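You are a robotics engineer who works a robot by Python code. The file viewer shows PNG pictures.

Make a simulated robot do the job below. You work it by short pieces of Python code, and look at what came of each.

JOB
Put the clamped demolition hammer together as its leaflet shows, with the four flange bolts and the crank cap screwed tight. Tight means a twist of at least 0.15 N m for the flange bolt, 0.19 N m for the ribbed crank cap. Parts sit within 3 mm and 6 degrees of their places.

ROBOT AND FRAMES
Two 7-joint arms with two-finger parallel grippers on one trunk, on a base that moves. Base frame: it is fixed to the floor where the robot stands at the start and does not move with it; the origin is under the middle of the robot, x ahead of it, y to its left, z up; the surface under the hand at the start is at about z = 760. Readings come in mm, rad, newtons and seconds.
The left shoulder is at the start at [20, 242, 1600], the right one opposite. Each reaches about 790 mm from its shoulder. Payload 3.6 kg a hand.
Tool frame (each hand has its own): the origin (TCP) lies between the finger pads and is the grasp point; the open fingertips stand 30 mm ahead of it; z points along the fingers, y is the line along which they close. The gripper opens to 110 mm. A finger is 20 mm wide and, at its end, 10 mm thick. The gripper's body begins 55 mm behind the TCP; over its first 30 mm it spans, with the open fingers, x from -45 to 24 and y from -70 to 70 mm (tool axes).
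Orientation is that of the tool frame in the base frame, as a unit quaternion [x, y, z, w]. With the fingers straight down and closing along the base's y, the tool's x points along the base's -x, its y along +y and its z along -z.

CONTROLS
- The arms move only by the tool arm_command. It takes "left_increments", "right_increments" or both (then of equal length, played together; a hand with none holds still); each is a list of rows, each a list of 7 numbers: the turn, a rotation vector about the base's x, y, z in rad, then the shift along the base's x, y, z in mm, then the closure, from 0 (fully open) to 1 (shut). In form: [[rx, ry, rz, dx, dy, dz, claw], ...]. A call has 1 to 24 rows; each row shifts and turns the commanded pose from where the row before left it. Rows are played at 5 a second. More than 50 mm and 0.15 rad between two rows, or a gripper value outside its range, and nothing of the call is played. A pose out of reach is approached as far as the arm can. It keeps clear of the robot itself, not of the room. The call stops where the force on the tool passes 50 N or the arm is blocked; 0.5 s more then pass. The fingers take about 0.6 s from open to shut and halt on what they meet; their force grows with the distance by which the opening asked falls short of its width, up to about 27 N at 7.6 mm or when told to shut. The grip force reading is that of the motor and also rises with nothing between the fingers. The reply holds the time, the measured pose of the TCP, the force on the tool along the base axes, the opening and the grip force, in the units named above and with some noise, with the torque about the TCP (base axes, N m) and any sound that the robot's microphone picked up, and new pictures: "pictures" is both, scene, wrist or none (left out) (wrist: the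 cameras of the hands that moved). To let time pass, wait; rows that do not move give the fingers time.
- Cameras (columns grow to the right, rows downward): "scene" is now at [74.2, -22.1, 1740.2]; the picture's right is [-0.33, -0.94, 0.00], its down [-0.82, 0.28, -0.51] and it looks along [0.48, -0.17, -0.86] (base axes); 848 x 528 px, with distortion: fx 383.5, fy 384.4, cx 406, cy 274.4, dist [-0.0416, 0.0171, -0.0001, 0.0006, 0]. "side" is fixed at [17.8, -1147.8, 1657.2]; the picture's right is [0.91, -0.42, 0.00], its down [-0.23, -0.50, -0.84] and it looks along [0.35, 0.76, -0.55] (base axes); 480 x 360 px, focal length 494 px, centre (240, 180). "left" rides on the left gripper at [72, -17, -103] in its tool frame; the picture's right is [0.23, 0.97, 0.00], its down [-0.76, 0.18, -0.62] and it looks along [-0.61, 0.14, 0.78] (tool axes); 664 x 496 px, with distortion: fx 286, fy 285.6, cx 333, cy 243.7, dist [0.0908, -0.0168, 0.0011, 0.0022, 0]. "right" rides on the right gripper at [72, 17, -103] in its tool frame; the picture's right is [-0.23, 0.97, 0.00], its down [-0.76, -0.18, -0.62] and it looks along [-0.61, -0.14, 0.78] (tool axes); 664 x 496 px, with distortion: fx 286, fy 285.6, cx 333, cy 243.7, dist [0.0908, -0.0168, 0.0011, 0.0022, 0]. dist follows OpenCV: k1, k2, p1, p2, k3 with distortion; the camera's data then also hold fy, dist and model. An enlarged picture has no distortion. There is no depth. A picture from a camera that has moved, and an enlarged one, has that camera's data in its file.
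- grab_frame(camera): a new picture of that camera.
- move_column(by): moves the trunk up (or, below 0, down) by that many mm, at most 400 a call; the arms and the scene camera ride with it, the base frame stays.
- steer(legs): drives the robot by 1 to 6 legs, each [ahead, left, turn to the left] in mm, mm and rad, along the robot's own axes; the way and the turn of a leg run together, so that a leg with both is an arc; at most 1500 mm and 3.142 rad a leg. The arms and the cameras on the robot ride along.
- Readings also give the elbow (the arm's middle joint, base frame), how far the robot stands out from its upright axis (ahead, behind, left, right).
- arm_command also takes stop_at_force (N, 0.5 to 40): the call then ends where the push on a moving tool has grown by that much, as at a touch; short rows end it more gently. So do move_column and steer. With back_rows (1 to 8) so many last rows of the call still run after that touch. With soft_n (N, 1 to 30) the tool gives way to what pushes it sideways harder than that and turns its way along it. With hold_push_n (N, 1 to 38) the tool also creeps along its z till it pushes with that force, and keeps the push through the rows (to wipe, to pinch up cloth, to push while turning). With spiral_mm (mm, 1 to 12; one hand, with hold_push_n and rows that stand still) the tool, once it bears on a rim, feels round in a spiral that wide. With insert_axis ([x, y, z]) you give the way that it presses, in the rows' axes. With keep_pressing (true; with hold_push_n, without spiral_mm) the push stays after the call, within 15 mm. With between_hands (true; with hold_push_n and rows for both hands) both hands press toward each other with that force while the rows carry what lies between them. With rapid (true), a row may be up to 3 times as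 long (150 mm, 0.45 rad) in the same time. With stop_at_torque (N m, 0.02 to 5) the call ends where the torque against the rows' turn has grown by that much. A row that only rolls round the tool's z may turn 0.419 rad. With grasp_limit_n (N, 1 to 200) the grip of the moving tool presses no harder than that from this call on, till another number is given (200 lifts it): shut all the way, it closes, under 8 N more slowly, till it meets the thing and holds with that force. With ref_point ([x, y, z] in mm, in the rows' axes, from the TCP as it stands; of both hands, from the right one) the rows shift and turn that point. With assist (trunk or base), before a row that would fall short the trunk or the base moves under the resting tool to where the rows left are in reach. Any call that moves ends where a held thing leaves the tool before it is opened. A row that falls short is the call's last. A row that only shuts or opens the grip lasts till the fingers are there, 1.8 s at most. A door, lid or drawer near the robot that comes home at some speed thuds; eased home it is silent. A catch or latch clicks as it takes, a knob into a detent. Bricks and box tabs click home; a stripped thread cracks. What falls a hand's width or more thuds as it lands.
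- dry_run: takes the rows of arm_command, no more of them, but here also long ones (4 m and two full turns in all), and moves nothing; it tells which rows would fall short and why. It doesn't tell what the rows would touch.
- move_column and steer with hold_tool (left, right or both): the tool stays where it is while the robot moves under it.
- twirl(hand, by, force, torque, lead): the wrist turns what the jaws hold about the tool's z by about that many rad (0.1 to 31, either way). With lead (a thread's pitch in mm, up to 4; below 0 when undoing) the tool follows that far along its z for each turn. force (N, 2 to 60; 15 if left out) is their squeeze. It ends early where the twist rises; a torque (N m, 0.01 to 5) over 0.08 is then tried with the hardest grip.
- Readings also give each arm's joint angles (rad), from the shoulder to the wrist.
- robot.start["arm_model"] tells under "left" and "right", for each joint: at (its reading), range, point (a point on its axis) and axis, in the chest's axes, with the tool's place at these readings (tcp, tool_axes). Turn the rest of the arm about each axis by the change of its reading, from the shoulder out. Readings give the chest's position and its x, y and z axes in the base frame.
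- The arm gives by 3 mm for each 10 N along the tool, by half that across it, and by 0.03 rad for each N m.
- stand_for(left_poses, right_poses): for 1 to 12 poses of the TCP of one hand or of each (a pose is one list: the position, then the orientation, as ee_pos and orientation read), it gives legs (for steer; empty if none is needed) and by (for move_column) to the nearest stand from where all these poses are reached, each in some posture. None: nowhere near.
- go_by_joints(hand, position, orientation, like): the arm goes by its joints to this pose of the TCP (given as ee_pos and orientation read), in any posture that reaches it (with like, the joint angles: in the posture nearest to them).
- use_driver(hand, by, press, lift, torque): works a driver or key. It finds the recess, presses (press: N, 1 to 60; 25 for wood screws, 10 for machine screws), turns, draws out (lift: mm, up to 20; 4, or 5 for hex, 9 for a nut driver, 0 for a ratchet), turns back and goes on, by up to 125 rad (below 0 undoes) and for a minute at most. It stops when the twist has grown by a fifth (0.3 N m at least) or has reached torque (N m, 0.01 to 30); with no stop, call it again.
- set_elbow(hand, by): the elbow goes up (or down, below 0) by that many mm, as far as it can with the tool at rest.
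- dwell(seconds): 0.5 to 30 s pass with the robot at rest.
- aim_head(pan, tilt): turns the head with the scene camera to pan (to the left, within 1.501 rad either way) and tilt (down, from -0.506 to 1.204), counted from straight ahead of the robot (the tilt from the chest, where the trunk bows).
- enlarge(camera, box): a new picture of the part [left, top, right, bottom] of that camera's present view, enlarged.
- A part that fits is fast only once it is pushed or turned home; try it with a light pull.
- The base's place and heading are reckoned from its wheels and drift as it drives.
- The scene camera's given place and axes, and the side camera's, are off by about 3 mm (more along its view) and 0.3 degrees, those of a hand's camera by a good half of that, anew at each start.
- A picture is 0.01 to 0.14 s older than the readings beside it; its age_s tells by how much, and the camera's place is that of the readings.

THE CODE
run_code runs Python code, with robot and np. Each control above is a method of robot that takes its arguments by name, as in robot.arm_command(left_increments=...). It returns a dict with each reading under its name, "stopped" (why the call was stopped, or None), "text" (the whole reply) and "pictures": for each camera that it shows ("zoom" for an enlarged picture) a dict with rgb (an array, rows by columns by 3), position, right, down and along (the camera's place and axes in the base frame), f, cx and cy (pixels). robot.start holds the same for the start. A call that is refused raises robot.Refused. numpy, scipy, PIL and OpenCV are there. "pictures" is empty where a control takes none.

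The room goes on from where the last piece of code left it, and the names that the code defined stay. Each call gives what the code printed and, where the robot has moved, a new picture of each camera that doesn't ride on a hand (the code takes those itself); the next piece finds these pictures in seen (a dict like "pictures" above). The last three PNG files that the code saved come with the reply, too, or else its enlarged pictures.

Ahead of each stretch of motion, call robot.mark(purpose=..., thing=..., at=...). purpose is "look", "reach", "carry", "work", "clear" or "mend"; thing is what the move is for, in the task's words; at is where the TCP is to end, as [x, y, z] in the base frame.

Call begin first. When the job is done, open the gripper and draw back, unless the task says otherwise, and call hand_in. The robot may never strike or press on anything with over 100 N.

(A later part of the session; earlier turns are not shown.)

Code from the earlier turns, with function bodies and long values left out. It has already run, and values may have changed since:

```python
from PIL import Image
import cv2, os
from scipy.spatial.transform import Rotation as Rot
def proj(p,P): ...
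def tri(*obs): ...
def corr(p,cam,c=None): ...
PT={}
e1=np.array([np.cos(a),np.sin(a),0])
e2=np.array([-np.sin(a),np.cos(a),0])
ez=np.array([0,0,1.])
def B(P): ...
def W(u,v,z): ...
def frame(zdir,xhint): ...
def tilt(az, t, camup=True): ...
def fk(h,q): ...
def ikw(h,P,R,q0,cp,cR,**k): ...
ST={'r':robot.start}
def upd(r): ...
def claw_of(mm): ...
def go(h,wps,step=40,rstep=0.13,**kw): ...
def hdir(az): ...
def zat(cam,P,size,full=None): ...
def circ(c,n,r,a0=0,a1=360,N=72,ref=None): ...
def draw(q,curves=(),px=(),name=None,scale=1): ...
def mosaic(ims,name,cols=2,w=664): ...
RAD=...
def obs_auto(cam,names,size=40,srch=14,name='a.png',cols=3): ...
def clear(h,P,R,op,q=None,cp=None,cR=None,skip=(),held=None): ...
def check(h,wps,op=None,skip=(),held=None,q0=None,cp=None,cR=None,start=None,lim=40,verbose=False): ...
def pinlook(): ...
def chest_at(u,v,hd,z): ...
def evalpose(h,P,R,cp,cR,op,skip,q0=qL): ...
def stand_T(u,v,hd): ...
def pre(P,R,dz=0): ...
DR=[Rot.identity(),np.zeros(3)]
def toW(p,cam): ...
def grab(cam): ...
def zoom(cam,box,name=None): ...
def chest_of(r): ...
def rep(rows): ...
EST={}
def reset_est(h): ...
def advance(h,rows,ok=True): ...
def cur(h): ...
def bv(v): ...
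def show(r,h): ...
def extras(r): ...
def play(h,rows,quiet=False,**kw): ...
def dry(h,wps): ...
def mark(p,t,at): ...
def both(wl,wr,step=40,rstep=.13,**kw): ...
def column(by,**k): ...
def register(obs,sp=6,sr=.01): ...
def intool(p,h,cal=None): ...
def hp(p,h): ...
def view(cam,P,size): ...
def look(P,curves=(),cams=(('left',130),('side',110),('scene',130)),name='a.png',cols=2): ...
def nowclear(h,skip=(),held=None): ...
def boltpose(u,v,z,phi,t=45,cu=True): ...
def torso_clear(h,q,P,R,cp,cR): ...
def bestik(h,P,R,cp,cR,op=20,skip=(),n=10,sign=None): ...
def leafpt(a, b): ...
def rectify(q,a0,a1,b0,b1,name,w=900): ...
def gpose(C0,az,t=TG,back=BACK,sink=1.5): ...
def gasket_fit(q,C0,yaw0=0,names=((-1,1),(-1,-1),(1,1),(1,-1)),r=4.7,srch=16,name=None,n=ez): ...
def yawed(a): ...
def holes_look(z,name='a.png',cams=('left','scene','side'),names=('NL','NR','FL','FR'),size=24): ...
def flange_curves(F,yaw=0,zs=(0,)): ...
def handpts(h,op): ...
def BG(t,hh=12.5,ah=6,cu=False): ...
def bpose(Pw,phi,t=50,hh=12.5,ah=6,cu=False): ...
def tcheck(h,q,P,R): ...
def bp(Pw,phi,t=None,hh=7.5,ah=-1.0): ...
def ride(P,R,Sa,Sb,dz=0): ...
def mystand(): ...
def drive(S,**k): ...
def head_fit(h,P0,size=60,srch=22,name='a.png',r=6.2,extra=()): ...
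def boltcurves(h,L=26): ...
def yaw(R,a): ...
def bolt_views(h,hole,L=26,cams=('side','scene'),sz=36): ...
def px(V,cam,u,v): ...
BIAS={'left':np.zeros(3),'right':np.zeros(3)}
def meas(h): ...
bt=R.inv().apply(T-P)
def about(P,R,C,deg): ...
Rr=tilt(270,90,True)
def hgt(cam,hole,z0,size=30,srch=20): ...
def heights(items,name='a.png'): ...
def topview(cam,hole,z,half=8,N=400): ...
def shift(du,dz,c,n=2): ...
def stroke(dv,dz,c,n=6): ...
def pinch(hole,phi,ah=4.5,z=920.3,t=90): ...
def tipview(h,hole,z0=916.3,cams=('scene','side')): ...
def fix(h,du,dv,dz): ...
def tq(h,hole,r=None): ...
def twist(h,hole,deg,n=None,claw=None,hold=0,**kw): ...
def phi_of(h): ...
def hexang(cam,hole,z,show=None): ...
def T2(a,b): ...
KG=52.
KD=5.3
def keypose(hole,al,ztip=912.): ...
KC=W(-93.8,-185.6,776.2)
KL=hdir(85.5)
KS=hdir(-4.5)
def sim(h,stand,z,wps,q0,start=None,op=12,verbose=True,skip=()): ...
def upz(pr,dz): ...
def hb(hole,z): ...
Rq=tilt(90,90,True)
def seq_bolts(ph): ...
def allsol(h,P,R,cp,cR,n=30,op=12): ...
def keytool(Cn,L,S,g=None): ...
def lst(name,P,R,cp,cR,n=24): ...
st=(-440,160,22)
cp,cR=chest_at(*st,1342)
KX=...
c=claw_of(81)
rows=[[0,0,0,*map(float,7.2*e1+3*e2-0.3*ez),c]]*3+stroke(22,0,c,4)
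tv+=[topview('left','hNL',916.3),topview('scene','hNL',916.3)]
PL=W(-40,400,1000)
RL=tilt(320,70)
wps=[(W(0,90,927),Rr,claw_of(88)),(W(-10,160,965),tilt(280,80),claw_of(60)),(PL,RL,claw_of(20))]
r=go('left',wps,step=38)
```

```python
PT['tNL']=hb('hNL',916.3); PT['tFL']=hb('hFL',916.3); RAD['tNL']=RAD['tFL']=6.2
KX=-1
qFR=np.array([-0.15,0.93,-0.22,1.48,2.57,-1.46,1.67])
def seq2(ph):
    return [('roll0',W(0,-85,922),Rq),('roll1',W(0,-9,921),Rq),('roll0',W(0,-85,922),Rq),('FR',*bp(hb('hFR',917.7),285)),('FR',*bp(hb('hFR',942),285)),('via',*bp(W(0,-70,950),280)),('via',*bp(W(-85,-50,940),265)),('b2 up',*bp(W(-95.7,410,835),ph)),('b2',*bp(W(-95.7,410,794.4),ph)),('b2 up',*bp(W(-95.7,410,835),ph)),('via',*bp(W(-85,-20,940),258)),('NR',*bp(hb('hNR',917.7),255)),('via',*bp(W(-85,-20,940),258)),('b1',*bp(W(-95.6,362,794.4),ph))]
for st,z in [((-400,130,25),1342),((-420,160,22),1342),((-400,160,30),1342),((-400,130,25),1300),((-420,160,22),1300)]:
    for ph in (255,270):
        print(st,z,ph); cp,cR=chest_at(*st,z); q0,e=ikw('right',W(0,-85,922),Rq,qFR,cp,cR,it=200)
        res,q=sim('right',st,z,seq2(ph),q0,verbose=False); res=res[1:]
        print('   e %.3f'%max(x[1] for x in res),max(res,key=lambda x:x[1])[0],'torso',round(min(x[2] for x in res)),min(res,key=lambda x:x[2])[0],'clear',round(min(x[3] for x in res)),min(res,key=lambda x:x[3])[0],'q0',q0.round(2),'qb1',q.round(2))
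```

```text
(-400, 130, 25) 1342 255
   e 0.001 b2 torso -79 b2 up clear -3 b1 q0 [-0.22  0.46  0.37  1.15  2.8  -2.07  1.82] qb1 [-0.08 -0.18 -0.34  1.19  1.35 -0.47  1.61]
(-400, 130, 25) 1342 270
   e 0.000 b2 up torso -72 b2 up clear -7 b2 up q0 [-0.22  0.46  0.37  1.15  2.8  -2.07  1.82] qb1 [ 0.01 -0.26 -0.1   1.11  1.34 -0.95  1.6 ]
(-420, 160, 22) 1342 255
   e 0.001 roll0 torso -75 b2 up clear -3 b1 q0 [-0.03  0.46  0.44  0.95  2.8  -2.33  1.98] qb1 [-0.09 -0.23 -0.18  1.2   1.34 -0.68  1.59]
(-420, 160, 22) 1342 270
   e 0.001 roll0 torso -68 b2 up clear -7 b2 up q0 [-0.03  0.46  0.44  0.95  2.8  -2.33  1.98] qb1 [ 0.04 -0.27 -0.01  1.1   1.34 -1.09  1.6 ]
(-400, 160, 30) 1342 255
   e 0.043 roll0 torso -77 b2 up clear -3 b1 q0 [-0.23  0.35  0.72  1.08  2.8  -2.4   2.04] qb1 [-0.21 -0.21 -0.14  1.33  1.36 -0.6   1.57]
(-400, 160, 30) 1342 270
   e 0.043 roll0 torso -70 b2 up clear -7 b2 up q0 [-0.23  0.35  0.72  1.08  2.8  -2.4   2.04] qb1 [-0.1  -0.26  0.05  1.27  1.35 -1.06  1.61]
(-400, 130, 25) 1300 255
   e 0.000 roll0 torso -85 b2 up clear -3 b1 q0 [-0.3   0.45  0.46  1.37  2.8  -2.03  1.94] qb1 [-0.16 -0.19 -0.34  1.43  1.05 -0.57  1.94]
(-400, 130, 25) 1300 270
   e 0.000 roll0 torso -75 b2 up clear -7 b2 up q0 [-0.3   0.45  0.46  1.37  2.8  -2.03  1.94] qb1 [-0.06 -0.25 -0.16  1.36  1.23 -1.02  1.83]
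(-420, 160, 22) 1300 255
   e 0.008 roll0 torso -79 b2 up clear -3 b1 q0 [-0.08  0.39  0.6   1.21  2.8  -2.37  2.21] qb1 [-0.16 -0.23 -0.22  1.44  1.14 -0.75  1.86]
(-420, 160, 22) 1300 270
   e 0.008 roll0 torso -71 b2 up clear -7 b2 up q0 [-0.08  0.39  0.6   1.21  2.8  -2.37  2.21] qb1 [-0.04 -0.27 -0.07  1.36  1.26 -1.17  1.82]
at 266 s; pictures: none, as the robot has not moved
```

```python
def seq3(ph,phN=240,phF=283):
    return [('b1 up',*bp(W(-95.6,362,835),ph)),('b1',*bp(W(-95.6,362,794.4),ph)),('b1 up',*bp(W(-95.6,362,835),ph)),('via',*bp(W(-110,60,900),230)),('via',*bp(W(-85,-40,945),phN)),('NR',*bp(hb('hNR',942),phN)),('NR',*bp(hb('hNR',917.7),phN)),
 ('via',*bp(W(-85,-50,935),235)),('via',*bp(W(-110,60,900),230)),('b2 up',*bp(W(-95.7,410,835),ph)),('b2',*bp(W(-95.7,410,794.4),ph)),('b2 up',*bp(W(-95.7,410,835),ph)),('via',*bp(W(-110,60,900),230)),('via',*bp(W(-75,-60,950),245)),('via',*bp(W(10,-70,950),278)),('FR',*bp(hb('hFR',942),phF)),('FR',*bp(hb('hFR',917.7),phF)),('roll0',W(0,-85,922),Rq),('roll1',W(0,-9,921),Rq),('roll0',W(0,-85,922),Rq)]
qb=np.array([0.44,0.35,-1.5,1.27,-1.14,-0.55,-1.18])
for st,z,ph in [((-420,140,25),1342,235),((-400,130,15),1342,235),((-430,150,35),1342,245)]:
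    cp,cR=chest_at(*st,z); s=seq3(ph); q0,e=ikw('right',*s[0][1:],qb,cp,cR,it=200); print(st,z,ph,e)
    res,q=sim('right',st,z,s,q0,verbose=True)
```

```text
(-420, 140, 25) 1342 235 0.0004839556524660913
b1 up      e 0.000 torso   49 [ 0.31  0.22 -1.34  1.4  -0.72 -0.78 -1.41] (63, 'body', 'rack') el [-189.  -63. 1044.]
b1         e 0.000 torso   50 [ 0.31  0.15 -1.35  1.18 -0.95 -0.71 -1.2 ] (30, 'body', 'rack') el [-200.  -43. 1041.]
b1 up      e 0.000 torso   47 [ 0.3   0.21 -1.33  1.4  -0.73 -0.77 -1.43] (45, 'body', 'rack') el [-192.  -63. 1043.]
via        e 0.000 torso   46 [-0.13  1.09 -1.23  2.09 -1.1  -0.92 -0.94] (54, 'body', 'barrel') el [-193. -312. 1174.]
via        e 0.000 torso  119 [-0.15  1.51 -1.25  2.1  -1.57 -0.89 -0.36] (64, 'body', 'barrel') el [-156. -345. 1294.]
NR         e 0.000 torso  185 [-0.05  1.49 -1.18  2.02 -1.64 -0.74 -0.26] (78, 'body', 'barrel') el [-151. -342. 1289.]
NR         e 0.000 torso  214 [-0.05  1.42 -1.19  1.93 -1.7  -0.74 -0.23] (73, 'body', 'barrel') el [-155. -338. 1266.]
via        e 0.000 torso  170 [-0.2   1.47 -1.24  2.08 -1.47 -0.97 -0.39] (88, 'body', 'barrel') el [-161. -345. 1283.]
via        e 0.000 torso   95 [-0.14  1.09 -1.22  2.09 -1.11 -0.92 -0.95] (66, 'body', 'barrel') el [-195. -313. 1174.]
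b2 up      e 0.000 torso   39 [ 0.34  0.06 -1.31  1.22 -0.74 -0.74 -1.44] (56, 'body', 'barrel') el [-200.  -15. 1044.]
b2         e 0.000 torso   29 [ 0.35 -0.02 -1.33  0.98 -1.   -0.66 -1.19] (23, 'body', 'rack') el [-210.    8. 1046.]
b2 up      e 0.000 torso   36 [ 0.33  0.06 -1.28  1.22 -0.76 -0.72 -1.46] (41, 'body', 'rack') el [-204.  -16. 1043.]
via        e 0.000 torso   39 [-0.2   1.08 -1.15  2.09 -1.13 -0.88 -0.97] (56, 'body', 'barrel') el [-203. -315. 1173.]
via        e 0.000 torso  121 [-0.2   1.57 -1.18  2.03 -1.77 -0.88 -0.15] (62, 'body', 'barrel') el [-151. -345. 1313.]
via        e 0.001 torso  227 [ 0.87  1.42 -1.82  1.49 -2.8  -1.16  0.97] (98, 'wrist', 'panel') el [-113. -319. 1286.]
FR         e 0.000 torso  240 [ 1.08  1.28 -2.    1.38 -2.79 -1.2   1.02] (59, 'wrist', 'panel') el [ -79. -288. 1272.]
FR         e 0.000 torso  234 [ 1.01  1.21 -2.    1.29 -2.73 -1.23  0.97] (59, 'wrist', 'panel') el [ -72. -276. 1255.]
roll0      e 0.000 torso  208 [ 0.57  1.09 -1.82  1.04 -2.05 -1.81  0.88] (73, 'wrist', 'panel') el [-104. -270. 1192.]
roll1      e 0.000 torso  207 [ 0.66  1.05 -1.84  1.21 -2.13 -1.53  0.72] (21, 'body', 'barrel') el [ -90. -256. 1190.]
roll0      e 0.000 torso  207 [ 0.57  1.09 -1.82  1.04 -2.05 -1.81  0.88] (40, 'body', 'barrel') el [-104. -270. 1192.]
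(-400, 130, 15) 1342 235 1.4903753893393921e-05
b1 up      e 0.000 torso   20 [ 0.35  0.07 -1.44  1.27 -0.74 -0.69 -1.48] (63, 'body', 'rack') el [-211.  -63. 1044.]
b1         e 0.000 torso   17 [ 0.34 -0.   -1.44  1.04 -1.02 -0.61 -1.22] (30, 'body', 'rack') el [-222.  -41. 1044.]
b1 up      e 0.000 torso   18 [ 0.33  0.07 -1.41  1.27 -0.75 -0.68 -1.5 ] (45, 'body', 'rack') el [-216.  -64. 1042.]
via        e 0.000 torso   20 [ 0.01  1.   -1.3   2.08 -1.04 -0.74 -1.17] (54, 'body', 'barrel') el [-238. -333. 1150.]
via        e 0.000 torso  102 [ 0.07  1.42 -1.29  2.12 -1.69 -0.57 -0.47] (64, 'body', 'barrel') el [-216. -386. 1266.]
NR         e 0.000 torso  170 [ 0.19  1.37 -1.25  2.03 -1.81 -0.43 -0.33] (78, 'body', 'barrel') el [-205. -378. 1253.]
NR         e 0.000 torso  201 [ 0.2   1.3  -1.28  1.94 -1.88 -0.46 -0.27] (73, 'body', 'barrel') el [-204. -372. 1235.]
via        e 0.000 torso  155 [-0.01  1.39 -1.25  2.1  -1.57 -0.66 -0.53] (88, 'body', 'barrel') el [-222. -385. 1258.]
via        e 0.000 torso   78 [-0.02  1.   -1.25  2.08 -1.05 -0.71 -1.19] (66, 'body', 'barrel') el [-244. -334. 1148.]
b2 up      e 0.000 torso    5 [ 0.35 -0.1  -1.37  1.07 -0.82 -0.62 -1.49] (56, 'body', 'barrel') el [-226.  -12. 1050.]
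b2         e 0.001 torso   -8 [ 0.36 -0.2  -1.4   0.78 -1.16 -0.56 -1.13] (23, 'body', 'rack') el [-234.   16. 1057.]
b2 up      e 0.000 torso   -3 [ 0.32 -0.11 -1.32  1.07 -0.85 -0.59 -1.54] (41, 'body', 'rack') el [-234.  -12. 1047.]
via        e 0.000 torso    3 [-0.12  0.98 -1.13  2.08 -1.07 -0.65 -1.25] (56, 'body', 'barrel') el [-261. -335. 1145.]
via        e 0.000 torso  105 [ 0.    1.47 -1.16  2.06 -2.06 -0.54 -0.1 ] (62, 'body', 'barrel') el [-216. -389. 1283.]
via        e 0.001 torso  214 [ 1.28  1.2  -2.2   1.48 -2.8  -1.1   0.99] (98, 'wrist', 'panel') el [-114. -336. 1280.]
FR         e 0.000 torso  233 [ 1.27  1.04 -2.19  1.36 -2.79 -1.16  1.04] (59, 'wrist', 'panel') el [ -81. -301. 1266.]
FR         e 0.000 torso  226 [ 1.2   0.99 -2.16  1.26 -2.74 -1.19  1.  ] (59, 'wrist', 'panel') el [ -77. -289. 1248.]
roll0      e 0.000 torso  202 [ 0.76  0.96 -1.91  1.05 -2.19 -1.69  0.91] (73, 'wrist', 'panel') el [-122. -295. 1184.]
roll1      e 0.000 torso  198 [ 0.81  0.9  -1.93  1.19 -2.25 -1.43  0.76] (21, 'body', 'barrel') el [-108. -276. 1179.]
roll0      e 0.000 torso  200 [ 0.76  0.96 -1.91  1.05 -2.19 -1.69  0.91] (40, 'body', 'barrel') el [-122. -295. 1184.]
(-430, 150, 35) 1342 245 2.5849223767016224e-05
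b1 up      e 0.000 torso  100 [ 0.32  0.45 -1.34  1.54 -0.76 -0.71 -1.34] (52, 'elbow', 'barrel') el [-129.  -68. 1061.]
b1         e 0.000 torso  102 [ 0.3   0.37 -1.33  1.33 -1.   -0.64 -1.14] (27, 'body', 'rack') el [-145.  -51. 1052.]
b1 up      e 0.000 torso   99 [ 0.31  0.44 -1.32  1.54 -0.76 -0.7  -1.36] (43, 'body', 'rack') el [-132.  -69. 1060.]
via        e 0.000 torso   75 [-0.31  1.15 -1.19  2.09 -1.12 -1.17 -0.72] (49, 'body', 'barrel') el [-141. -276. 1194.]
via        e 0.000 torso  131 [-0.4   1.54 -1.24  2.06 -1.43 -1.26 -0.24] (64, 'body', 'barrel') el [ -91. -287. 1303.]
NR         e 0.000 torso  193 [-0.33  1.56 -1.17  2.   -1.46 -1.13 -0.15] (78, 'body', 'barrel') el [ -84. -283. 1310.]
NR         e 0.001 torso  220 [-0.31  1.48 -1.16  1.91 -1.51 -1.1  -0.14] (73, 'body', 'barrel') el [ -93. -285. 1287.]
via        e 0.000 torso  179 [-0.43  1.49 -1.23  2.03 -1.35 -1.33 -0.24] (88, 'body', 'barrel') el [ -99. -290. 1290.]
via        e 0.000 torso  107 [-0.32  1.15 -1.18  2.09 -1.13 -1.16 -0.73] (66, 'body', 'barrel') el [-142. -277. 1194.]
b2 up      e 0.000 torso   67 [ 0.36  0.31 -1.31  1.41 -0.72 -0.68 -1.42] (51, 'body', 'barrel') el [-140.  -25. 1053.]
b2         e 0.000 torso   78 [ 0.34  0.23 -1.29  1.19 -0.99 -0.59 -1.2 ] (17, 'body', 'rack') el [-158.   -8. 1047.]
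b2 up      e 0.000 torso   86 [ 0.35  0.3  -1.28  1.41 -0.72 -0.66 -1.44] (38, 'body', 'rack') el [-144.  -26. 1052.]
via        e 0.000 torso   66 [-0.37  1.14 -1.11  2.09 -1.15 -1.13 -0.74] (51, 'body', 'barrel') el [-149. -280. 1194.]
via        e 0.000 torso  133 [-0.47  1.6  -1.17  1.98 -1.55 -1.27 -0.1 ] (62, 'body', 'barrel') el [ -83. -284. 1320.]
via        e 0.000 torso  235 [-0.31  1.56 -0.85  1.48 -2.53 -1.26  0.77] (98, 'wrist', 'panel') el [ -77. -278. 1310.]
FR         e 0.000 torso  242 [ 0.    1.44 -0.95  1.4  -2.8  -1.25  0.99] (59, 'wrist', 'panel') el [ -76. -271. 1278.]
FR         e 0.000 torso  235 [ 0.12  1.37 -1.08  1.31 -2.8  -1.28  0.98] (59, 'wrist', 'panel') el [ -74. -263. 1256.]
roll0      e 0.000 torso  206 [-0.12  1.14 -0.99  1.01 -2.21 -1.86  0.97] (73, 'wrist', 'panel') el [-114. -257. 1188.]
roll1      e 0.000 torso  206 [-0.04  1.13 -1.02  1.23 -2.34 -1.55  0.8 ] (21, 'body', 'barrel') el [-105. -250. 1186.]
roll0      e 0.000 torso  206 [-0.12  1.14 -0.99  1.01 -2.21 -1.86  0.97] (40, 'body', 'barrel') el [-114. -257. 1188.]
at 266 s; pictures: none, as the robot has not moved
```

```python
SA=(-425,145,30)
def arc(hole,a0,a1): return [(hole+str(a0),*upz(keypose(hole,a0),15)),(hole+str(a0),*keypose(hole,a0))]+[(hole+str(round(a)),*keypose(hole,a)) for a in np.linspace(a0,a1,3)[1:]]+[('lift',*upz(keypose(hole,a1),15))]
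kp=keytool(KC,KL,KS)
seqK=[('out',W(-40,-140,930),tilt(60,65)),('key up',*upz(kp,40)),('key',*kp),('key up',*upz(kp,90)),('turn',*keytool(W(-70,-110,960),hdir(330),-ez))]+arc('hNR',330,275)+arc('hFR',350,290)+[('via',*keytool(W(70,0,975),hdir(0),-ez))]+arc('hFL',27,-25)
for z in (1342,):
    cp,cR=chest_at(*SA,z); q0,e=ikw('right',W(0,-85,922),Rq,np.array([0.2,1.12,-1.4,1.01,-2.15,-1.86,0.97]),cp,cR,it=200)
    res,q=sim('right',SA,z,seqK,q0,op=6)
```

```text
out        e 0.000 torso  217 [-0.04  1.53 -1.46  1.72 -1.68 -1.2   0.15] (102, 'body', 'key') el [-120. -316. 1299.]
key up     e 0.000 torso  150 [-0.21  1.26 -1.18  2.07 -0.03 -1.28  1.06] (68, 'body', 'barrel') el [-147. -307. 1222.]
key        e 0.000 torso  156 [-0.19  1.16 -1.2   1.91 -0.09 -1.2   1.04] (54, 'body', 'table') el [-158. -297. 1192.]
key up     e 0.000 torso  145 [-0.24  1.4  -1.16  2.26  0.02 -1.36  1.1 ] (73, 'body', 'barrel') el [-133. -315. 1262.]
turn       e 0.001 torso  157 [ 1.24  1.85 -2.51  1.87  0.59  0.83  1.41] (89, 'body', 'barrel') el [-185. -347. 1344.]
hNR330     e 0.000 torso  233 [ 1.36  1.71 -2.51  1.98  0.96  0.62  1.25] (52, 'body', 'barrel') el [-146. -332. 1325.]
hNR330     e 0.001 torso  234 [ 1.29  1.63 -2.51  1.93  1.03  0.72  1.16] (52, 'body', 'barrel') el [-125. -321. 1319.]
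hNR302     e 0.001 torso  180 [ 1.06  1.52 -2.51  2.15  1.6   1.28  0.51] (53, 'body', 'barrel') el [-104. -307. 1303.]
hNR275     e 0.000 torso  116 [ 0.87  1.24 -2.4   2.29  1.68  2.12  0.14] (60, 'body', 'barrel') el [ -66. -260. 1244.]
lift       e 0.000 torso  114 [ 0.89  1.28 -2.4   2.35  1.67  2.11  0.11] (62, 'body', 'barrel') el [ -71. -268. 1254.]
hFR350     e 0.001 torso  137 [ 1.25  1.5  -2.2   1.59  0.15  0.81  1.97] (37, 'body', 'barrel') el [ -88. -297. 1309.]
hFR350     e 0.001 torso  249 [ 1.2   1.45 -2.21  1.54  0.22  0.84  1.89] (61, 'body', 'barrel') el [ -79. -289. 1302.]
hFR320     e 0.000 torso  249 [ 1.05  1.57 -2.2   1.87  1.29  0.71  1.11] (55, 'body', 'barrel') el [-109. -312. 1315.]
hFR290     e 0.000 torso  213 [ 0.97  1.47 -2.26  2.13  1.88  1.32  0.45] (38, 'cam', 'barrel') el [ -94. -299. 1295.]
lift       e 0.001 torso  210 [ 0.99  1.53 -2.25  2.19  1.9   1.28  0.43] (38, 'cam', 'barrel') el [-103. -307. 1306.]
via        e 0.001 torso  227 [ 1.27  1.36 -2.08  1.42 -0.15  0.95  2.19] (31, 'wrist', 'panel') el [ -55. -266. 1297.]
hFL27      e 0.000 torso  238 [ 1.31  1.1  -2.13  1.25 -0.46  1.27  2.06] (32, 'wrist', 'panel') el [ -11. -203. 1277.]
hFL27      e 0.000 torso  234 [ 1.26  1.07 -2.12  1.2  -0.43  1.28  2.02] (44, 'body', 'motor') el [  -9. -196. 1267.]
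hFL1       e 0.000 torso  237 [ 1.14  1.31 -2.02  1.52 -0.03  0.79  2.1 ] (24, 'cam', 'barrel') el [ -51. -258. 1282.]
hFL-25     e 0.001 torso  244 [ 0.79  1.46 -1.77  1.82  0.98  0.47  1.43] (14, 'cam', 'barrel') el [ -87. -293. 1291.]
lift       e 0.000 torso  247 [ 0.81  1.5  -1.76  1.86  0.98  0.44  1.45] (14, 'cam', 'barrel') el [ -92. -299. 1301.]
at 266 s; pictures: none, as the robot has not moved
```

```python
cpA,cRA=chest_at(*SA,1342)
Pv,Rv=bp(W(-125,70,900),232)
qv,e=ikw('right',Pv,Rv,np.array([-0.2,1.15,-1.3,2.09,-1.12,-1.1,-0.75]),cpA,cRA,it=200); print(qv.round(2),e,torso_clear('right',qv,Pv,Rv,cpA,cRA))
cp,cR=chest_of(ST['r'])
Pn=cp+cR@(cRA.T@(Pv-cpA)); Rn=Rot.from_matrix(cR@cRA.T@Rv.as_matrix()); print(B(Pn),bv(Rn.as_matrix()[:,2]))
q0=np.array(ST['r']['right_joint angles'])
for f in np.linspace(0,1,9):
    q=q0+f*(qv-q0); p,rm=fk('right',q)[:2]; P=cp+cR@p; R=Rot.from_matrix(cR@rm); print(round(f,2),B(P).round(),round(torso_clear('right',q,P,R,cp,cR)),clear('right',P,R,20,q,cp,cR)[0])
def to_robot(P,R): return [float(x) for x in DR[0].inv().apply(P-DR[1])],[float(x) for x in (DR[0].inv()*R).as_quat()]
print(to_robot(Pn,Rn))
```

```text
[-0.16  1.11 -1.3   2.1  -1.11 -1.06 -0.86] 7.23250797820515e-06 90.05062383742612
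[-290.5  -72.3  912.9] [ 0.902 -0.084 -0.423]
0.0 [-368. -243.  996.] 138 (274.8108668747962, 'fing', 'table')
0.12 [-309. -166. 1022.] 131 (264.24190529036497, 'fing', 'table')
0.25 [-297.  -73. 1031.] 57 (245.7943659563752, 'fing', 'barrel')
0.38 [-322.    6. 1011.] 35 (260.72531484239556, 'fing', 'table')
0.5 [-360.   48.  964.] 15 (243.98141560700515, 'fing', 'table')
0.62 [-383.   44.  907.] 57 (222.4557243888651, 'fing', 'table')
0.75 [-374.    6.  866.] 105 (194.08473824633904, 'fing', 'table')
0.88 [-336.  -41.  866.] 98 (165.49476578114886, 'fing', 'table')
1.0 [-290.  -72.  913.] 90 (163.45033670710288, 'fing', 'table')
([130.66011878960583, -337.1816652607733, 912.940076396914], [0.820510512858338, -0.19609768711499156, 0.5222905663492081, 0.12458234104286912])
at 266 s; pictures: none, as the robot has not moved
```

```python
mark('reach','flange bolt',Pn)
pos,quat=to_robot(Pn,Rn)
r=upd(robot.go_by_joints(hand='right',position=pos,orientation=quat,like=[float(x) for x in qv])); EST.pop('right',None); show(r,'right'); print(extras(r))
if not r['stopped'] and np.abs(np.array(r['right_joint angles'])-qv).max()<.5:
    mark('reach','flange bolt',Pv)
    r=drive(SA); BIAS['left'][:]=0; show(r,'right')
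```

```text
Traceback (most recent call last):
  File "code141", line 3, in <module>
    r=upd(robot.go_by_joints(hand='right',position=pos,orientation=quat,like=[float(x) for x in qv])); EST.pop('right',None); show(r,'right'); print(extras(r))
          ~~~~~~~~~~~~~~~~~~^^^^^^^^^^^^^^^^^^^^^^^^^^^^^^^^^^^^^^^^^^^^^^^^^^^^^^^^^^^^^^^^^^^^^^^^
Refused: it found no way there; nothing moved
at 266 s; pictures: scene, side
```

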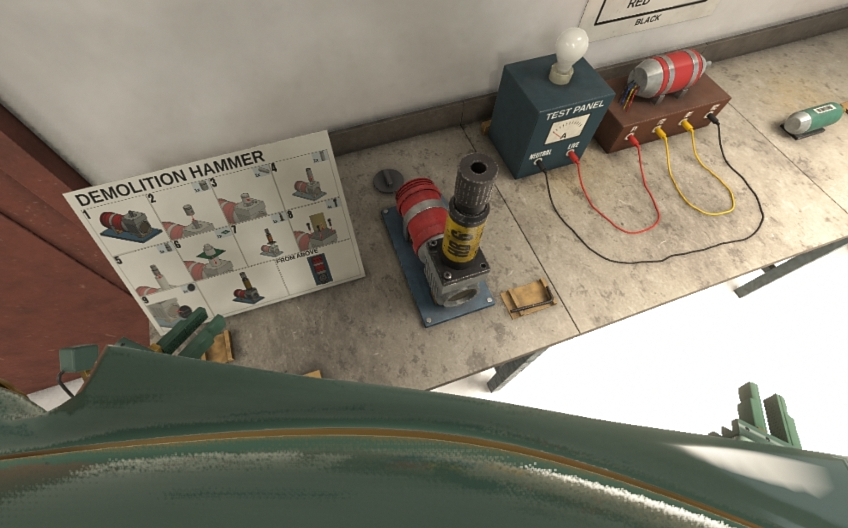

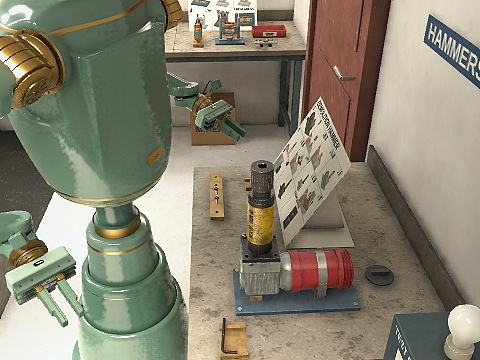

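```python
def jpath(h,q0,q1,cp,cR,n=13):
    Ps=[];tc=1e9;ec=1e9
    for f in np.linspace(0,1,n):
        q=q0+f*(q1-q0); p,rm=fk(h,q)[:2]; P=cp+cR@p; R=Rot.from_matrix(cR@rm); Ps.append(P); tc=min(tc,torso_clear(h,q,P,R,cp,cR))
    Ps=np.array(Ps); a,b=Ps[0],Ps[-1]; t=np.clip((Ps-a)@(b-a)/((b-a)@(b-a)),0,1); dev=np.linalg.norm(Ps-(a+t[:,None]*(b-a)),axis=1).max()
    return dev,min(a[2],b[2])-Ps[:,2].min(),tc
cands=[]
for u in (-130,-170):
  for v in (-120,-60,0,60):
    for z in (860,900):
      for ph in (225,245,260):
        P1,R1=bp(W(u,v,z),ph); q1,e=ikw('right',P1,R1,qv,cpA,cRA,it=100)
        if e>2e-3 or q1[5]>-.3: continue
        dev,sink,tc=jpath('right',q0,q1,cp,cR); cands.append((u,v,z,ph,round(dev),round(sink),round(tc),round(clear('right',P1,R1,20,q1,cpA,cRA)[0][0]),q1.round(2)))
for c_ in sorted(cands,key=lambda c:-min(c[6]-40,50-c[5],200-c[4],c[7]-40))[:12]: print(c_)
```

```text
(-130, 60, 860, 245, 150, 46, 42, 51, array([-0.05,  1.12, -1.39,  1.9 , -1.47, -0.86, -0.62]))
(-170, 60, 860, 260, 143, 43, 41, 67, array([ 0.03,  1.16, -1.5 ,  1.88, -1.8 , -0.73, -0.5 ]))
(-170, 0, 860, 260, 147, 55, 55, 76, array([-0.04,  1.25, -1.5 ,  1.8 , -1.93, -0.89, -0.28]))
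(-130, 0, 860, 245, 153, 56, 55, 59, array([-0.13,  1.22, -1.39,  1.83, -1.62, -0.98, -0.38]))
(-130, 0, 860, 260, 159, 57, 66, 43, array([ 0.03,  1.27, -1.48,  1.76, -2.  , -0.85, -0.15]))
(-130, 60, 900, 260, 147, 46, 47, 33, array([ 0.09,  1.29, -1.44,  2.  , -1.82, -0.64, -0.45]))
(-170, 0, 860, 245, 139, 57, 45, 93, array([-0.19,  1.18, -1.42,  1.85, -1.58, -1.05, -0.46]))
(-170, 60, 900, 260, 130, 45, 33, 73, array([ 0.01,  1.27, -1.47,  2.04, -1.73, -0.69, -0.6 ]))
(-130, 60, 900, 245, 144, 49, 32, 59, array([-0.07,  1.22, -1.37,  2.06, -1.39, -0.86, -0.72]))
(-170, 60, 860, 245, 133, 47, 31, 90, array([-0.12,  1.08, -1.41,  1.92, -1.45, -0.93, -0.69]))
(-130, 0, 860, 225, 153, 61, 38, 60, array([-0.28,  1.09, -1.29,  1.9 , -1.22, -1.23, -0.54]))
(-170, 0, 900, 260, 132, 61, 51, 86, array([-0.07,  1.36, -1.47,  1.97, -1.89, -0.86, -0.35]))
at 266 s; pictures: none, as the robot has not moved
```

```python
cands=[]
for u in (-140,-170,-200):
  for v in (20,60,100):
    for z in (815,835):
      for ph in (245,260,275):
       for qi in (qv,np.array([0.4,1.2,-1.8,1.9,-1.5,-1,-.6])):
        P1,R1=bp(W(u,v,z),ph); q1,e=ikw('right',P1,R1,qi,cpA,cRA,it=100)
        if e>2e-3 or q1[5]>-.3: continue
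        dev,sink,tc=jpath('right',q0,q1,cp,cR); cands.append((u,v,z,ph,round(dev),round(sink),round(tc),round(clear('right',P1,R1,20,q1,cpA,cRA)[0][0]),q1.round(2)))
for c_ in sorted(cands,key=lambda c:-min(c[6]-40,50-c[5],200-c[4],c[7]-30))[:12]: print(c_)
```

```text
(-170, 60, 815, 275, 160, 41, 60, 42, array([ 0.27,  1.07, -1.69,  1.62, -2.26, -0.72, -0.07]))
(-170, 60, 815, 260, 150, 42, 51, 48, array([ 0.06,  1.04, -1.53,  1.67, -1.87, -0.79, -0.37]))
(-170, 60, 835, 275, 159, 42, 48, 42, array([ 0.27,  1.13, -1.67,  1.71, -2.26, -0.67, -0.11]))
(-140, 60, 815, 245, 155, 44, 54, 48, array([-0.05,  1.  , -1.41,  1.7 , -1.56, -0.89, -0.51]))
(-200, 60, 815, 275, 153, 40, 46, 49, array([ 0.21,  1.06, -1.68,  1.65, -2.19, -0.71, -0.2 ]))
(-140, 60, 835, 260, 159, 43, 51, 35, array([ 0.1 ,  1.12, -1.51,  1.74, -1.9 , -0.73, -0.33]))
(-140, 100, 835, 260, 159, 37, 45, 35, array([ 0.15,  1.05, -1.5 ,  1.77, -1.8 , -0.64, -0.48]))
(-170, 60, 815, 245, 143, 45, 49, 48, array([-0.1 ,  0.97, -1.43,  1.71, -1.54, -0.94, -0.56]))
(-200, 20, 815, 275, 153, 45, 61, 49, array([ 0.15,  1.11, -1.66,  1.61, -2.25, -0.82, -0.1 ]))
(-200, 20, 835, 275, 152, 46, 52, 69, array([ 0.14,  1.17, -1.65,  1.7 , -2.25, -0.78, -0.14]))
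(-200, 60, 815, 260, 142, 42, 44, 49, array([ 0.01,  1.02, -1.54,  1.69, -1.82, -0.82, -0.46]))
(-200, 60, 815, 275, 149, 46, 49, 49, array([ 0.45,  1.02, -2.01,  1.65, -1.93, -0.83, -0.3 ]))
at 266 s; pictures: none, as the robot has not moved
```

```python
Pv,Rv=bp(W(-170,60,818),258)
qv,e=ikw('right',Pv,Rv,np.array([0.06,1.04,-1.53,1.67,-1.87,-0.79,-0.37]),cpA,cRA,it=200); print(qv.round(2),e,jpath('right',q0,qv,cp,cR))
Pn=cp+cR@(cRA.T@(Pv-cpA)); Rn=Rot.from_matrix(cR@cRA.T@Rv.as_matrix()); print(B(Pn))
mark('reach','flange bolt',Pn)
pos,quat=to_robot(Pn,Rn)
r=upd(robot.go_by_joints(hand='right',position=pos,orientation=quat,like=[float(x) for x in qv])); EST.pop('right',None); show(r,'right'); print(extras(r))
if not r['stopped'] and np.abs(np.array(r['right_joint angles'])-qv).max()<.5:
    mark('reach','flange bolt',Pv)
    r=drive(SA); BIAS['left'][:]=0; show(r,'right')
```

```text
[ 0.03  1.04 -1.51  1.69 -1.82 -0.8  -0.41] 1.8362191195640387e-06 (np.float64(148.77820638390244), np.float64(42.115772498561), np.float64(46.17391477202477))
[-322.   -49.6  831. ]
right t 270.2 B [-321.7  -49.2  831. ] z [ 0.85   0.319 -0.42 ] x [0.391 0.153 0.908] Fb [0.4 0.3 0. ] Tb [-0.01 -0.02  0.03] open 20.3 grip 0.0 q [-0.    1.04 -1.47  1.7  -1.85 -0.79 -0.41] el [-573. -235. 1157.] 
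[]
stand [-423.   143.8   31.6] None []
right t 273.2 B [-168.9   47.1  831.3] z [ 0.167  0.892 -0.42 ] x [0.076 0.413 0.907] Fb [ 0.1  0.6 -0.7] Tb [-0.02 -0.01 -0.03] open 20.3 grip 0.1 q [-0.    1.04 -1.47  1.7  -1.85 -0.78 -0.4 ] el [-140. -262. 1156.]
at 273 s; pictures: scene, side
```

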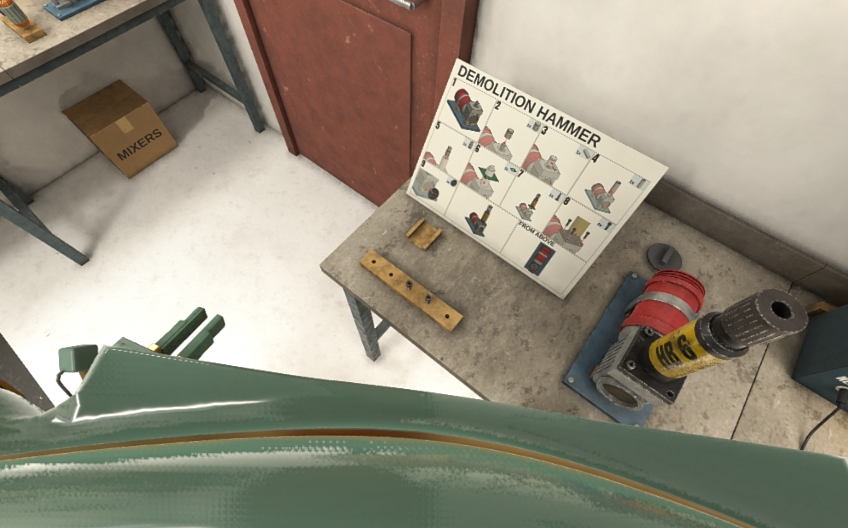

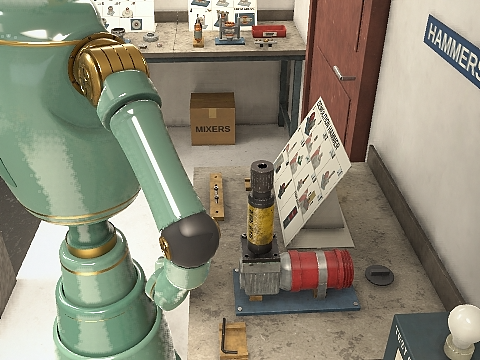

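```python
print({k:B(PT[k]) for k in('b1','b2','boltL','boltR')})
full=grab('scene'); ims=[]; QS={}
for n in ['b1','b2','boltL','tNL','tFL','hNR']:
    z=zat('scene',PT[n],60,full); q=corr(z,'scene'); QS[n]=z
    im=draw(q,[circ(PT[n],ez,RAD[n],N=24)]); ims.append(im)
mosaic(ims,'a.png',3,w=600); print(im.shape)
```

```text
{'b1': array([-95.6, 362. , 798.5]), 'b2': array([-95.7, 410.1, 798.4]), 'boltL': array([-50. ,  65. , 774.5]), 'boltR': array([-49.7, -65.2, 774.4])}
(527, 848, 3)
at 273 s; pictures: a.png
```

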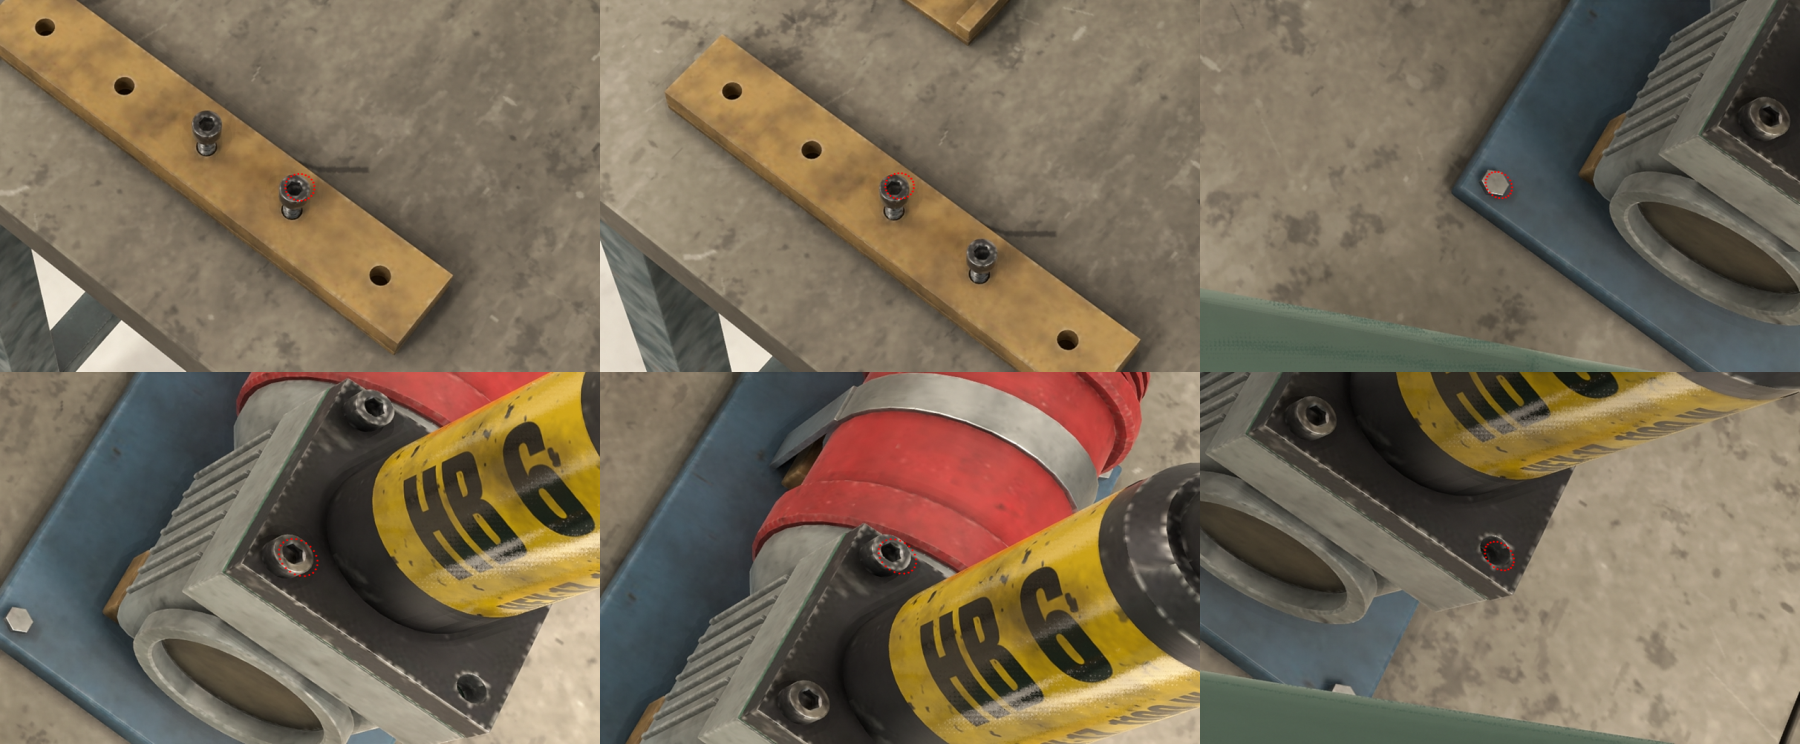

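```python
for k in('tNL','tFL','b1','b2'): RAD[k]=3.6
o=obs_auto('scene',['b1','b2','boltL','tNL','tFL','hNR'],srch=14,cols=6)
register([(a,b,PT[n],u,v) for a,b,n,u,v,_ in o]); print(mystand()); show(ST['r'],'right')
```

```text
scene b1 off [-7.9  2. ] r 3.26 rms 0.48 px/mm 3.3
scene b2 off [-8.   3.3] r 3.3 rms 0.39 px/mm 3.3
scene boltL off [-5.  -3.3] r 4.96 rms 0.7 px/mm 3.5
scene tNL off [-7.7 -4.9] r 3.21 rms 0.67 px/mm 4.2
scene tFL off [-9.2 -5.2] r 3.18 rms 0.68 px/mm 4.1
scene hNR off [-6.  -7.2] r 4.54 rms 0.42 px/mm 4.3
drift [0.843 0.533] -0.37627984343100135 jit [0.  0.  0.2] res [ 0.2  0.3 -0.2 -0.2 -0.3 -0.   0.5 -0.1  0.5 -0.4 -0.7  0.3]
(np.float64(-422.4), np.float64(144.6), np.float64(31.271626494342563))
right t 273.2 B [-168.9   46.3  831.3] z [ 0.173  0.891 -0.42 ] x [0.079 0.413 0.907] Fb [ 0.1  0.6 -0.7] Tb [-0.02 -0.01 -0.03] open 20.3 grip 0.1 q [-0.    1.04 -1.47  1.7  -1.85 -0.78 -0.4 ] el [-140. -262. 1156.]
at 273 s; pictures: a.png
```

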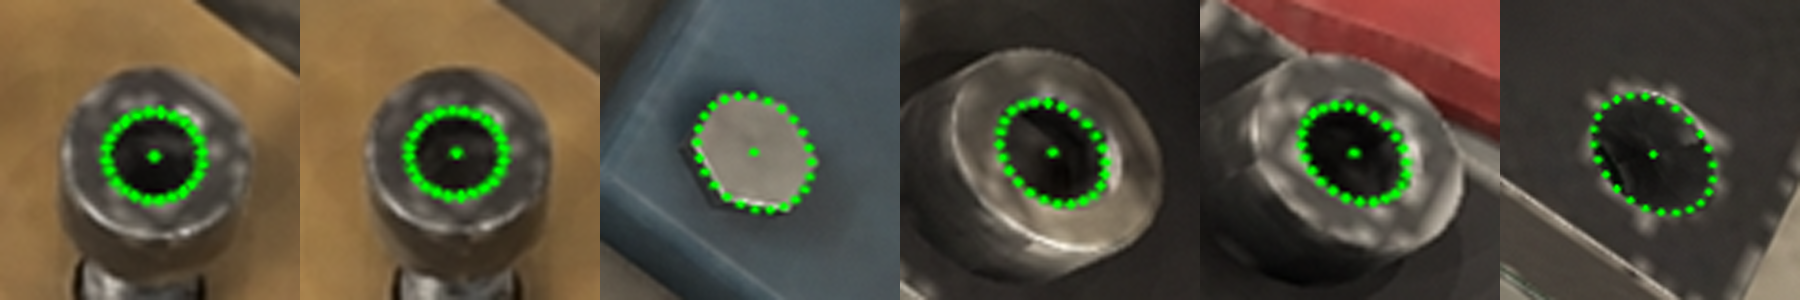

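```python
PH=245
Pg,Rg=bp(PT['b1']-4*ez,PH); zt=Rg.as_matrix()[:,2]
wps=[(Pg-60*zt+8*ez,Rg,claw_of(24)),(Pg-16*zt,Rg,claw_of(24),2)]
check('right',wps); t=dry('right',wps)
if 'every' in t:
    mark('reach','flange bolt',Pg)
    r=go('right',wps,step=36)
    T=head_fit('right',PT['b1'],srch=30); print(B(PT['b1']))
```

```text
ik err 0.000 q [ 0.2   0.33 -1.2   1.38 -1.02 -0.52 -1.35]
   ('fing', 'bolts') (9.6, [-111.0, 329.0, 816.0])
   ('fing', 'rack') (19.7, [-111.0, 329.0, 816.0])
   ('fing', 'table') (34.2, [-111.0, 329.0, 816.0])
   ('body', 'table') (38.8, [-111.0, 329.0, 816.0])
5 every row is in reach
right t 275.7 B [-111.   327.9  816.1] z [ 0.381  0.822 -0.423] x [0.18  0.383 0.906] Fb [ 0.9 -0.4 -0.6] Tb [-0.01  0.01 -0.03] open 22.9 grip 0.0 q [ 0.21  0.34 -1.22  1.39 -1.02 -0.52 -1.34] el [-178.  -77. 1044.] 
head top [-94.  364.  798.5] scale 1.012 rms 0.68 in tool [ 0.8  0.2 43.6]
[-95.6 362.  798.5]
at 276 s; pictures: scene, side, a.png
```

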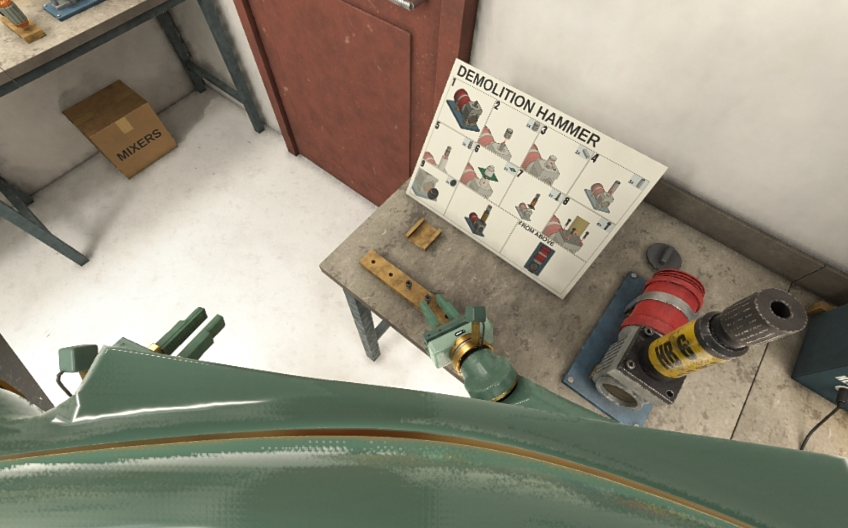

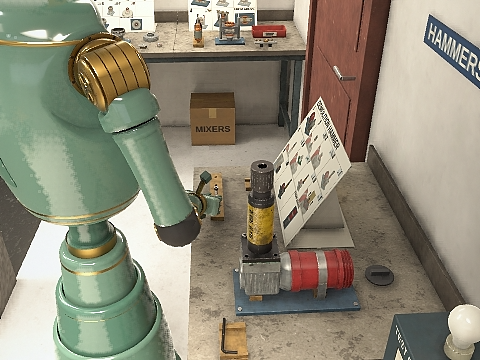

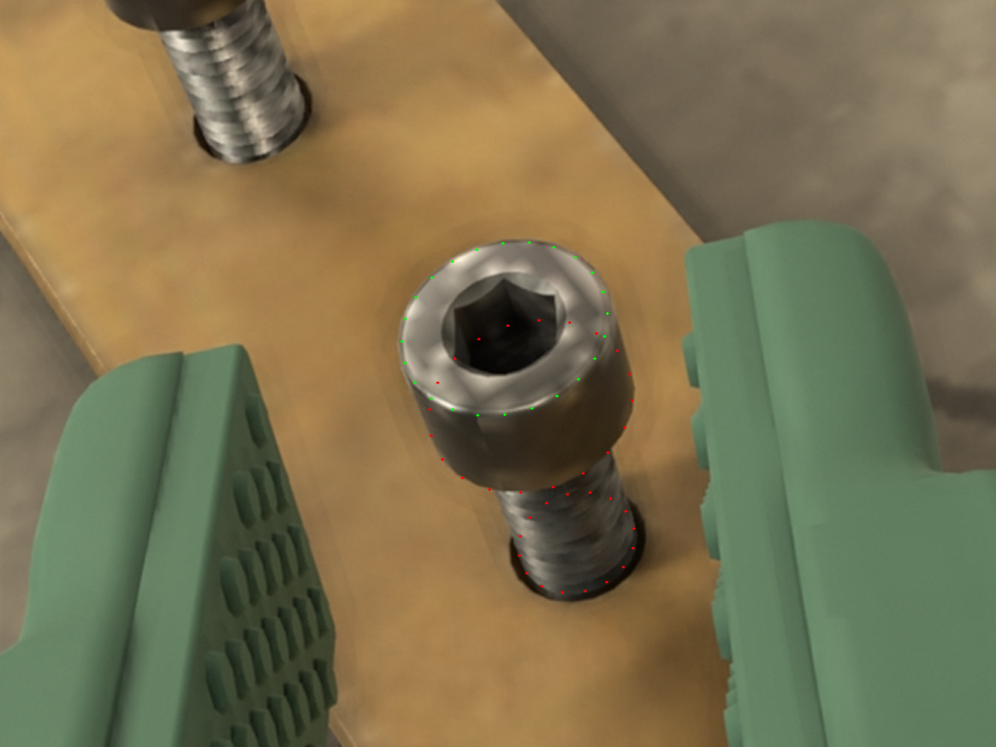

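```python
def tipviews(h,C,cams=('scene','side'),half=26,extra=(),name='a.png',w=640):
    P,R=cur(h); o=ST['r'][h+'_opening']/2; ims=[]; V={}
    fp=[P+R.apply([x,s*y,30]) for x in(-10,10) for y in (o,o+10) for s in(-1,1)]
    for cam in cams:
        q=view(cam,C,2*half); u,v=proj(q,C); sc=q['f']/((C-q['position'])@q['along']); k=sc*half
        M=np.array([[w/(2*k),0,w/2-u*w/(2*k)],[0,w/(2*k),w/2-v*w/(2*k)]])
        im=cv2.warpAffine(np.asarray(q['rgb']).astype(np.uint8),M,(w,w),flags=cv2.INTER_CUBIC); im=np.clip(255*(im/255.)**.8,0,255).astype(np.uint8)
        for cs in (fp,*extra):
            for a in np.atleast_2d(proj(q,np.array(cs))):
                b=M@[a[0],a[1],1]; cv2.circle(im,(int(b[0]*8),int(b[1]*8)),12,(255,0,0),-1,cv2.LINE_AA,3)
        ims.append(im); V[cam]=(q,M)
    Image.fromarray(np.hstack(ims)).save(name); return V
def pxv(V,cam,u,v,w=640):
    q,M=V[cam]; return (q,(u%w-M[0,2])/M[0,0],(v-M[1,2])/M[1,1])
V=tipviews('right',PT['b1']-8*zt,extra=[circ(PT['b1'],ez,6.3,N=16)])
```

```text
at 276 s; pictures: a.png
```

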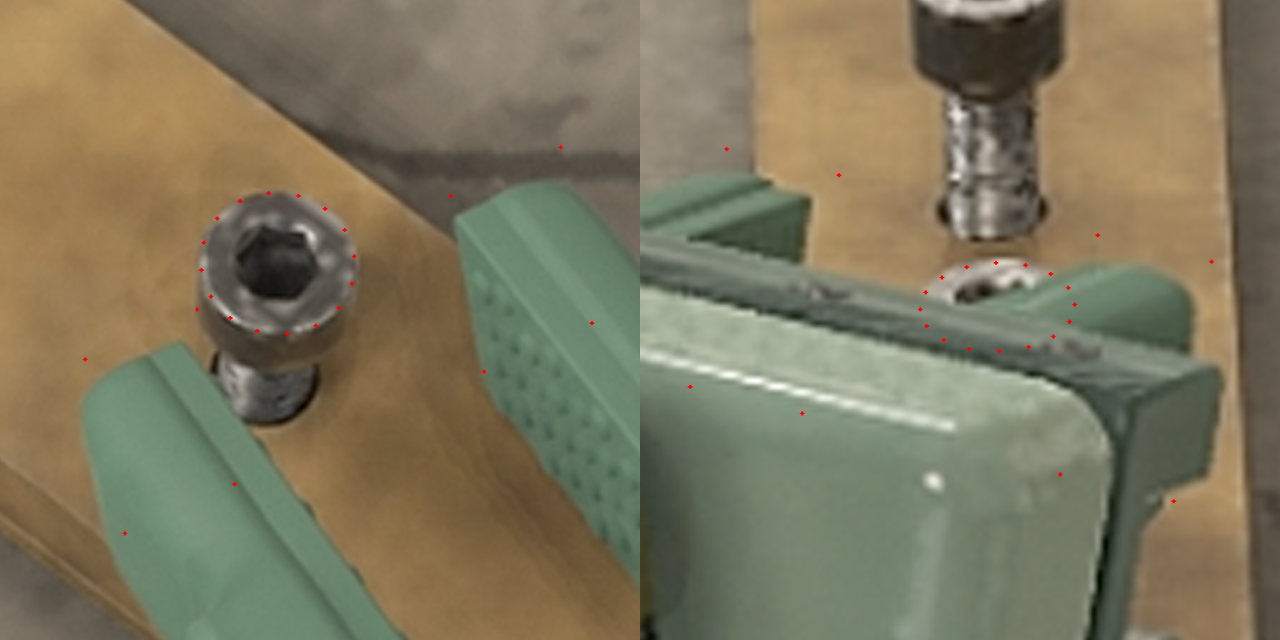

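```python
P,R=cur('right'); o=ST['r']['right_opening']/2
for a,b,s in (((182,341),(811,198),-1),((456,217),(1085,266),1)):
    X,e=tri(pxv(V,'scene',*a),pxv(V,'side',*b)); print(B(X),e,R.inv().apply(X-P).round(1), 'nominal',[10,s*o,30])
```

```text
[-110.4  360.9  810.6] [0.0, 0.0] [  7.7 -13.4  29.6] nominal [10, -11.45, 30]
[-88.2 350.4 810.5] [0.4, 0.4] [ 7.6 11.2 29.6] nominal [10, 11.45, 30]
at 276 s; pictures: none, as the robot has not moved
```

```python
P,R=cur('right'); d=R.apply([1.45,0.5,17.1]); off=bv(R.apply([-1.6,-0.8,-0.6])); fix('right',*off)
P,R=cur('right')
mark('reach','flange bolt',P+d)
r=go('right',[(P+d,R,claw_of(21),3)],step=7)
r=play('right',[[0,0,0,0,0,0,1.0]],grasp_limit_n=200)
P,R=cur('right'); mark('carry','flange bolt',P+40*ez)
r=go('right',[(P+36*ez,R,1.0,3)],step=12)
P,R=cur('right'); T=head_fit('right',P+R.apply(bt),size=40,srch=30,name='b.png')
V=tipviews('right',P+R.apply(bt)-12*ez,half=30,extra=[circ(P+R.apply(bt),ez,6.3,N=16),circ(P+R.apply(bt)-35*ez,ez,3.8,N=10)])
```

```text
BIAS [-1.249 -0.121 -1.622]
right t 277.5 B [-104.9  341.4  808.6] z [ 0.382  0.822 -0.423] x [0.181 0.382 0.906] Fb [0.4 1.  0.1] Tb [-0.02 -0.01 -0.01] open 23.2 grip 0.1 q [ 0.24  0.29 -1.21  1.3  -1.06 -0.5  -1.3 ] el [-179.  -58. 1039.] 
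right t 278.0 B [-104.6  341.4  808.2] z [ 0.382  0.821 -0.423] x [0.181 0.382 0.906] Fb [-0.1 -0.2  0.2] Tb [ 0.03 -0.02  0.  ] open 11.8 grip 27.1 q [ 0.24  0.29 -1.21  1.3  -1.07 -0.5  -1.29] el [-179.  -58. 1039.] 
right t 279.1 B [-104.3  341.4  843.8] z [ 0.383  0.821 -0.424] x [0.182 0.383 0.906] Fb [-0.6 -0.2  0. ] Tb [-0.03 -0.02 -0.04] open 11.8 grip 27.2 q [ 0.26  0.36 -1.23  1.48 -0.79 -0.58 -1.51] el [-164.  -75. 1047.] 
head top [-94.8 362.8 833.8] scale 1.02 rms 1.02 in tool [ 0.8 -0.4 25.4]
at 279 s; pictures: scene, side, b.png, a.png
```

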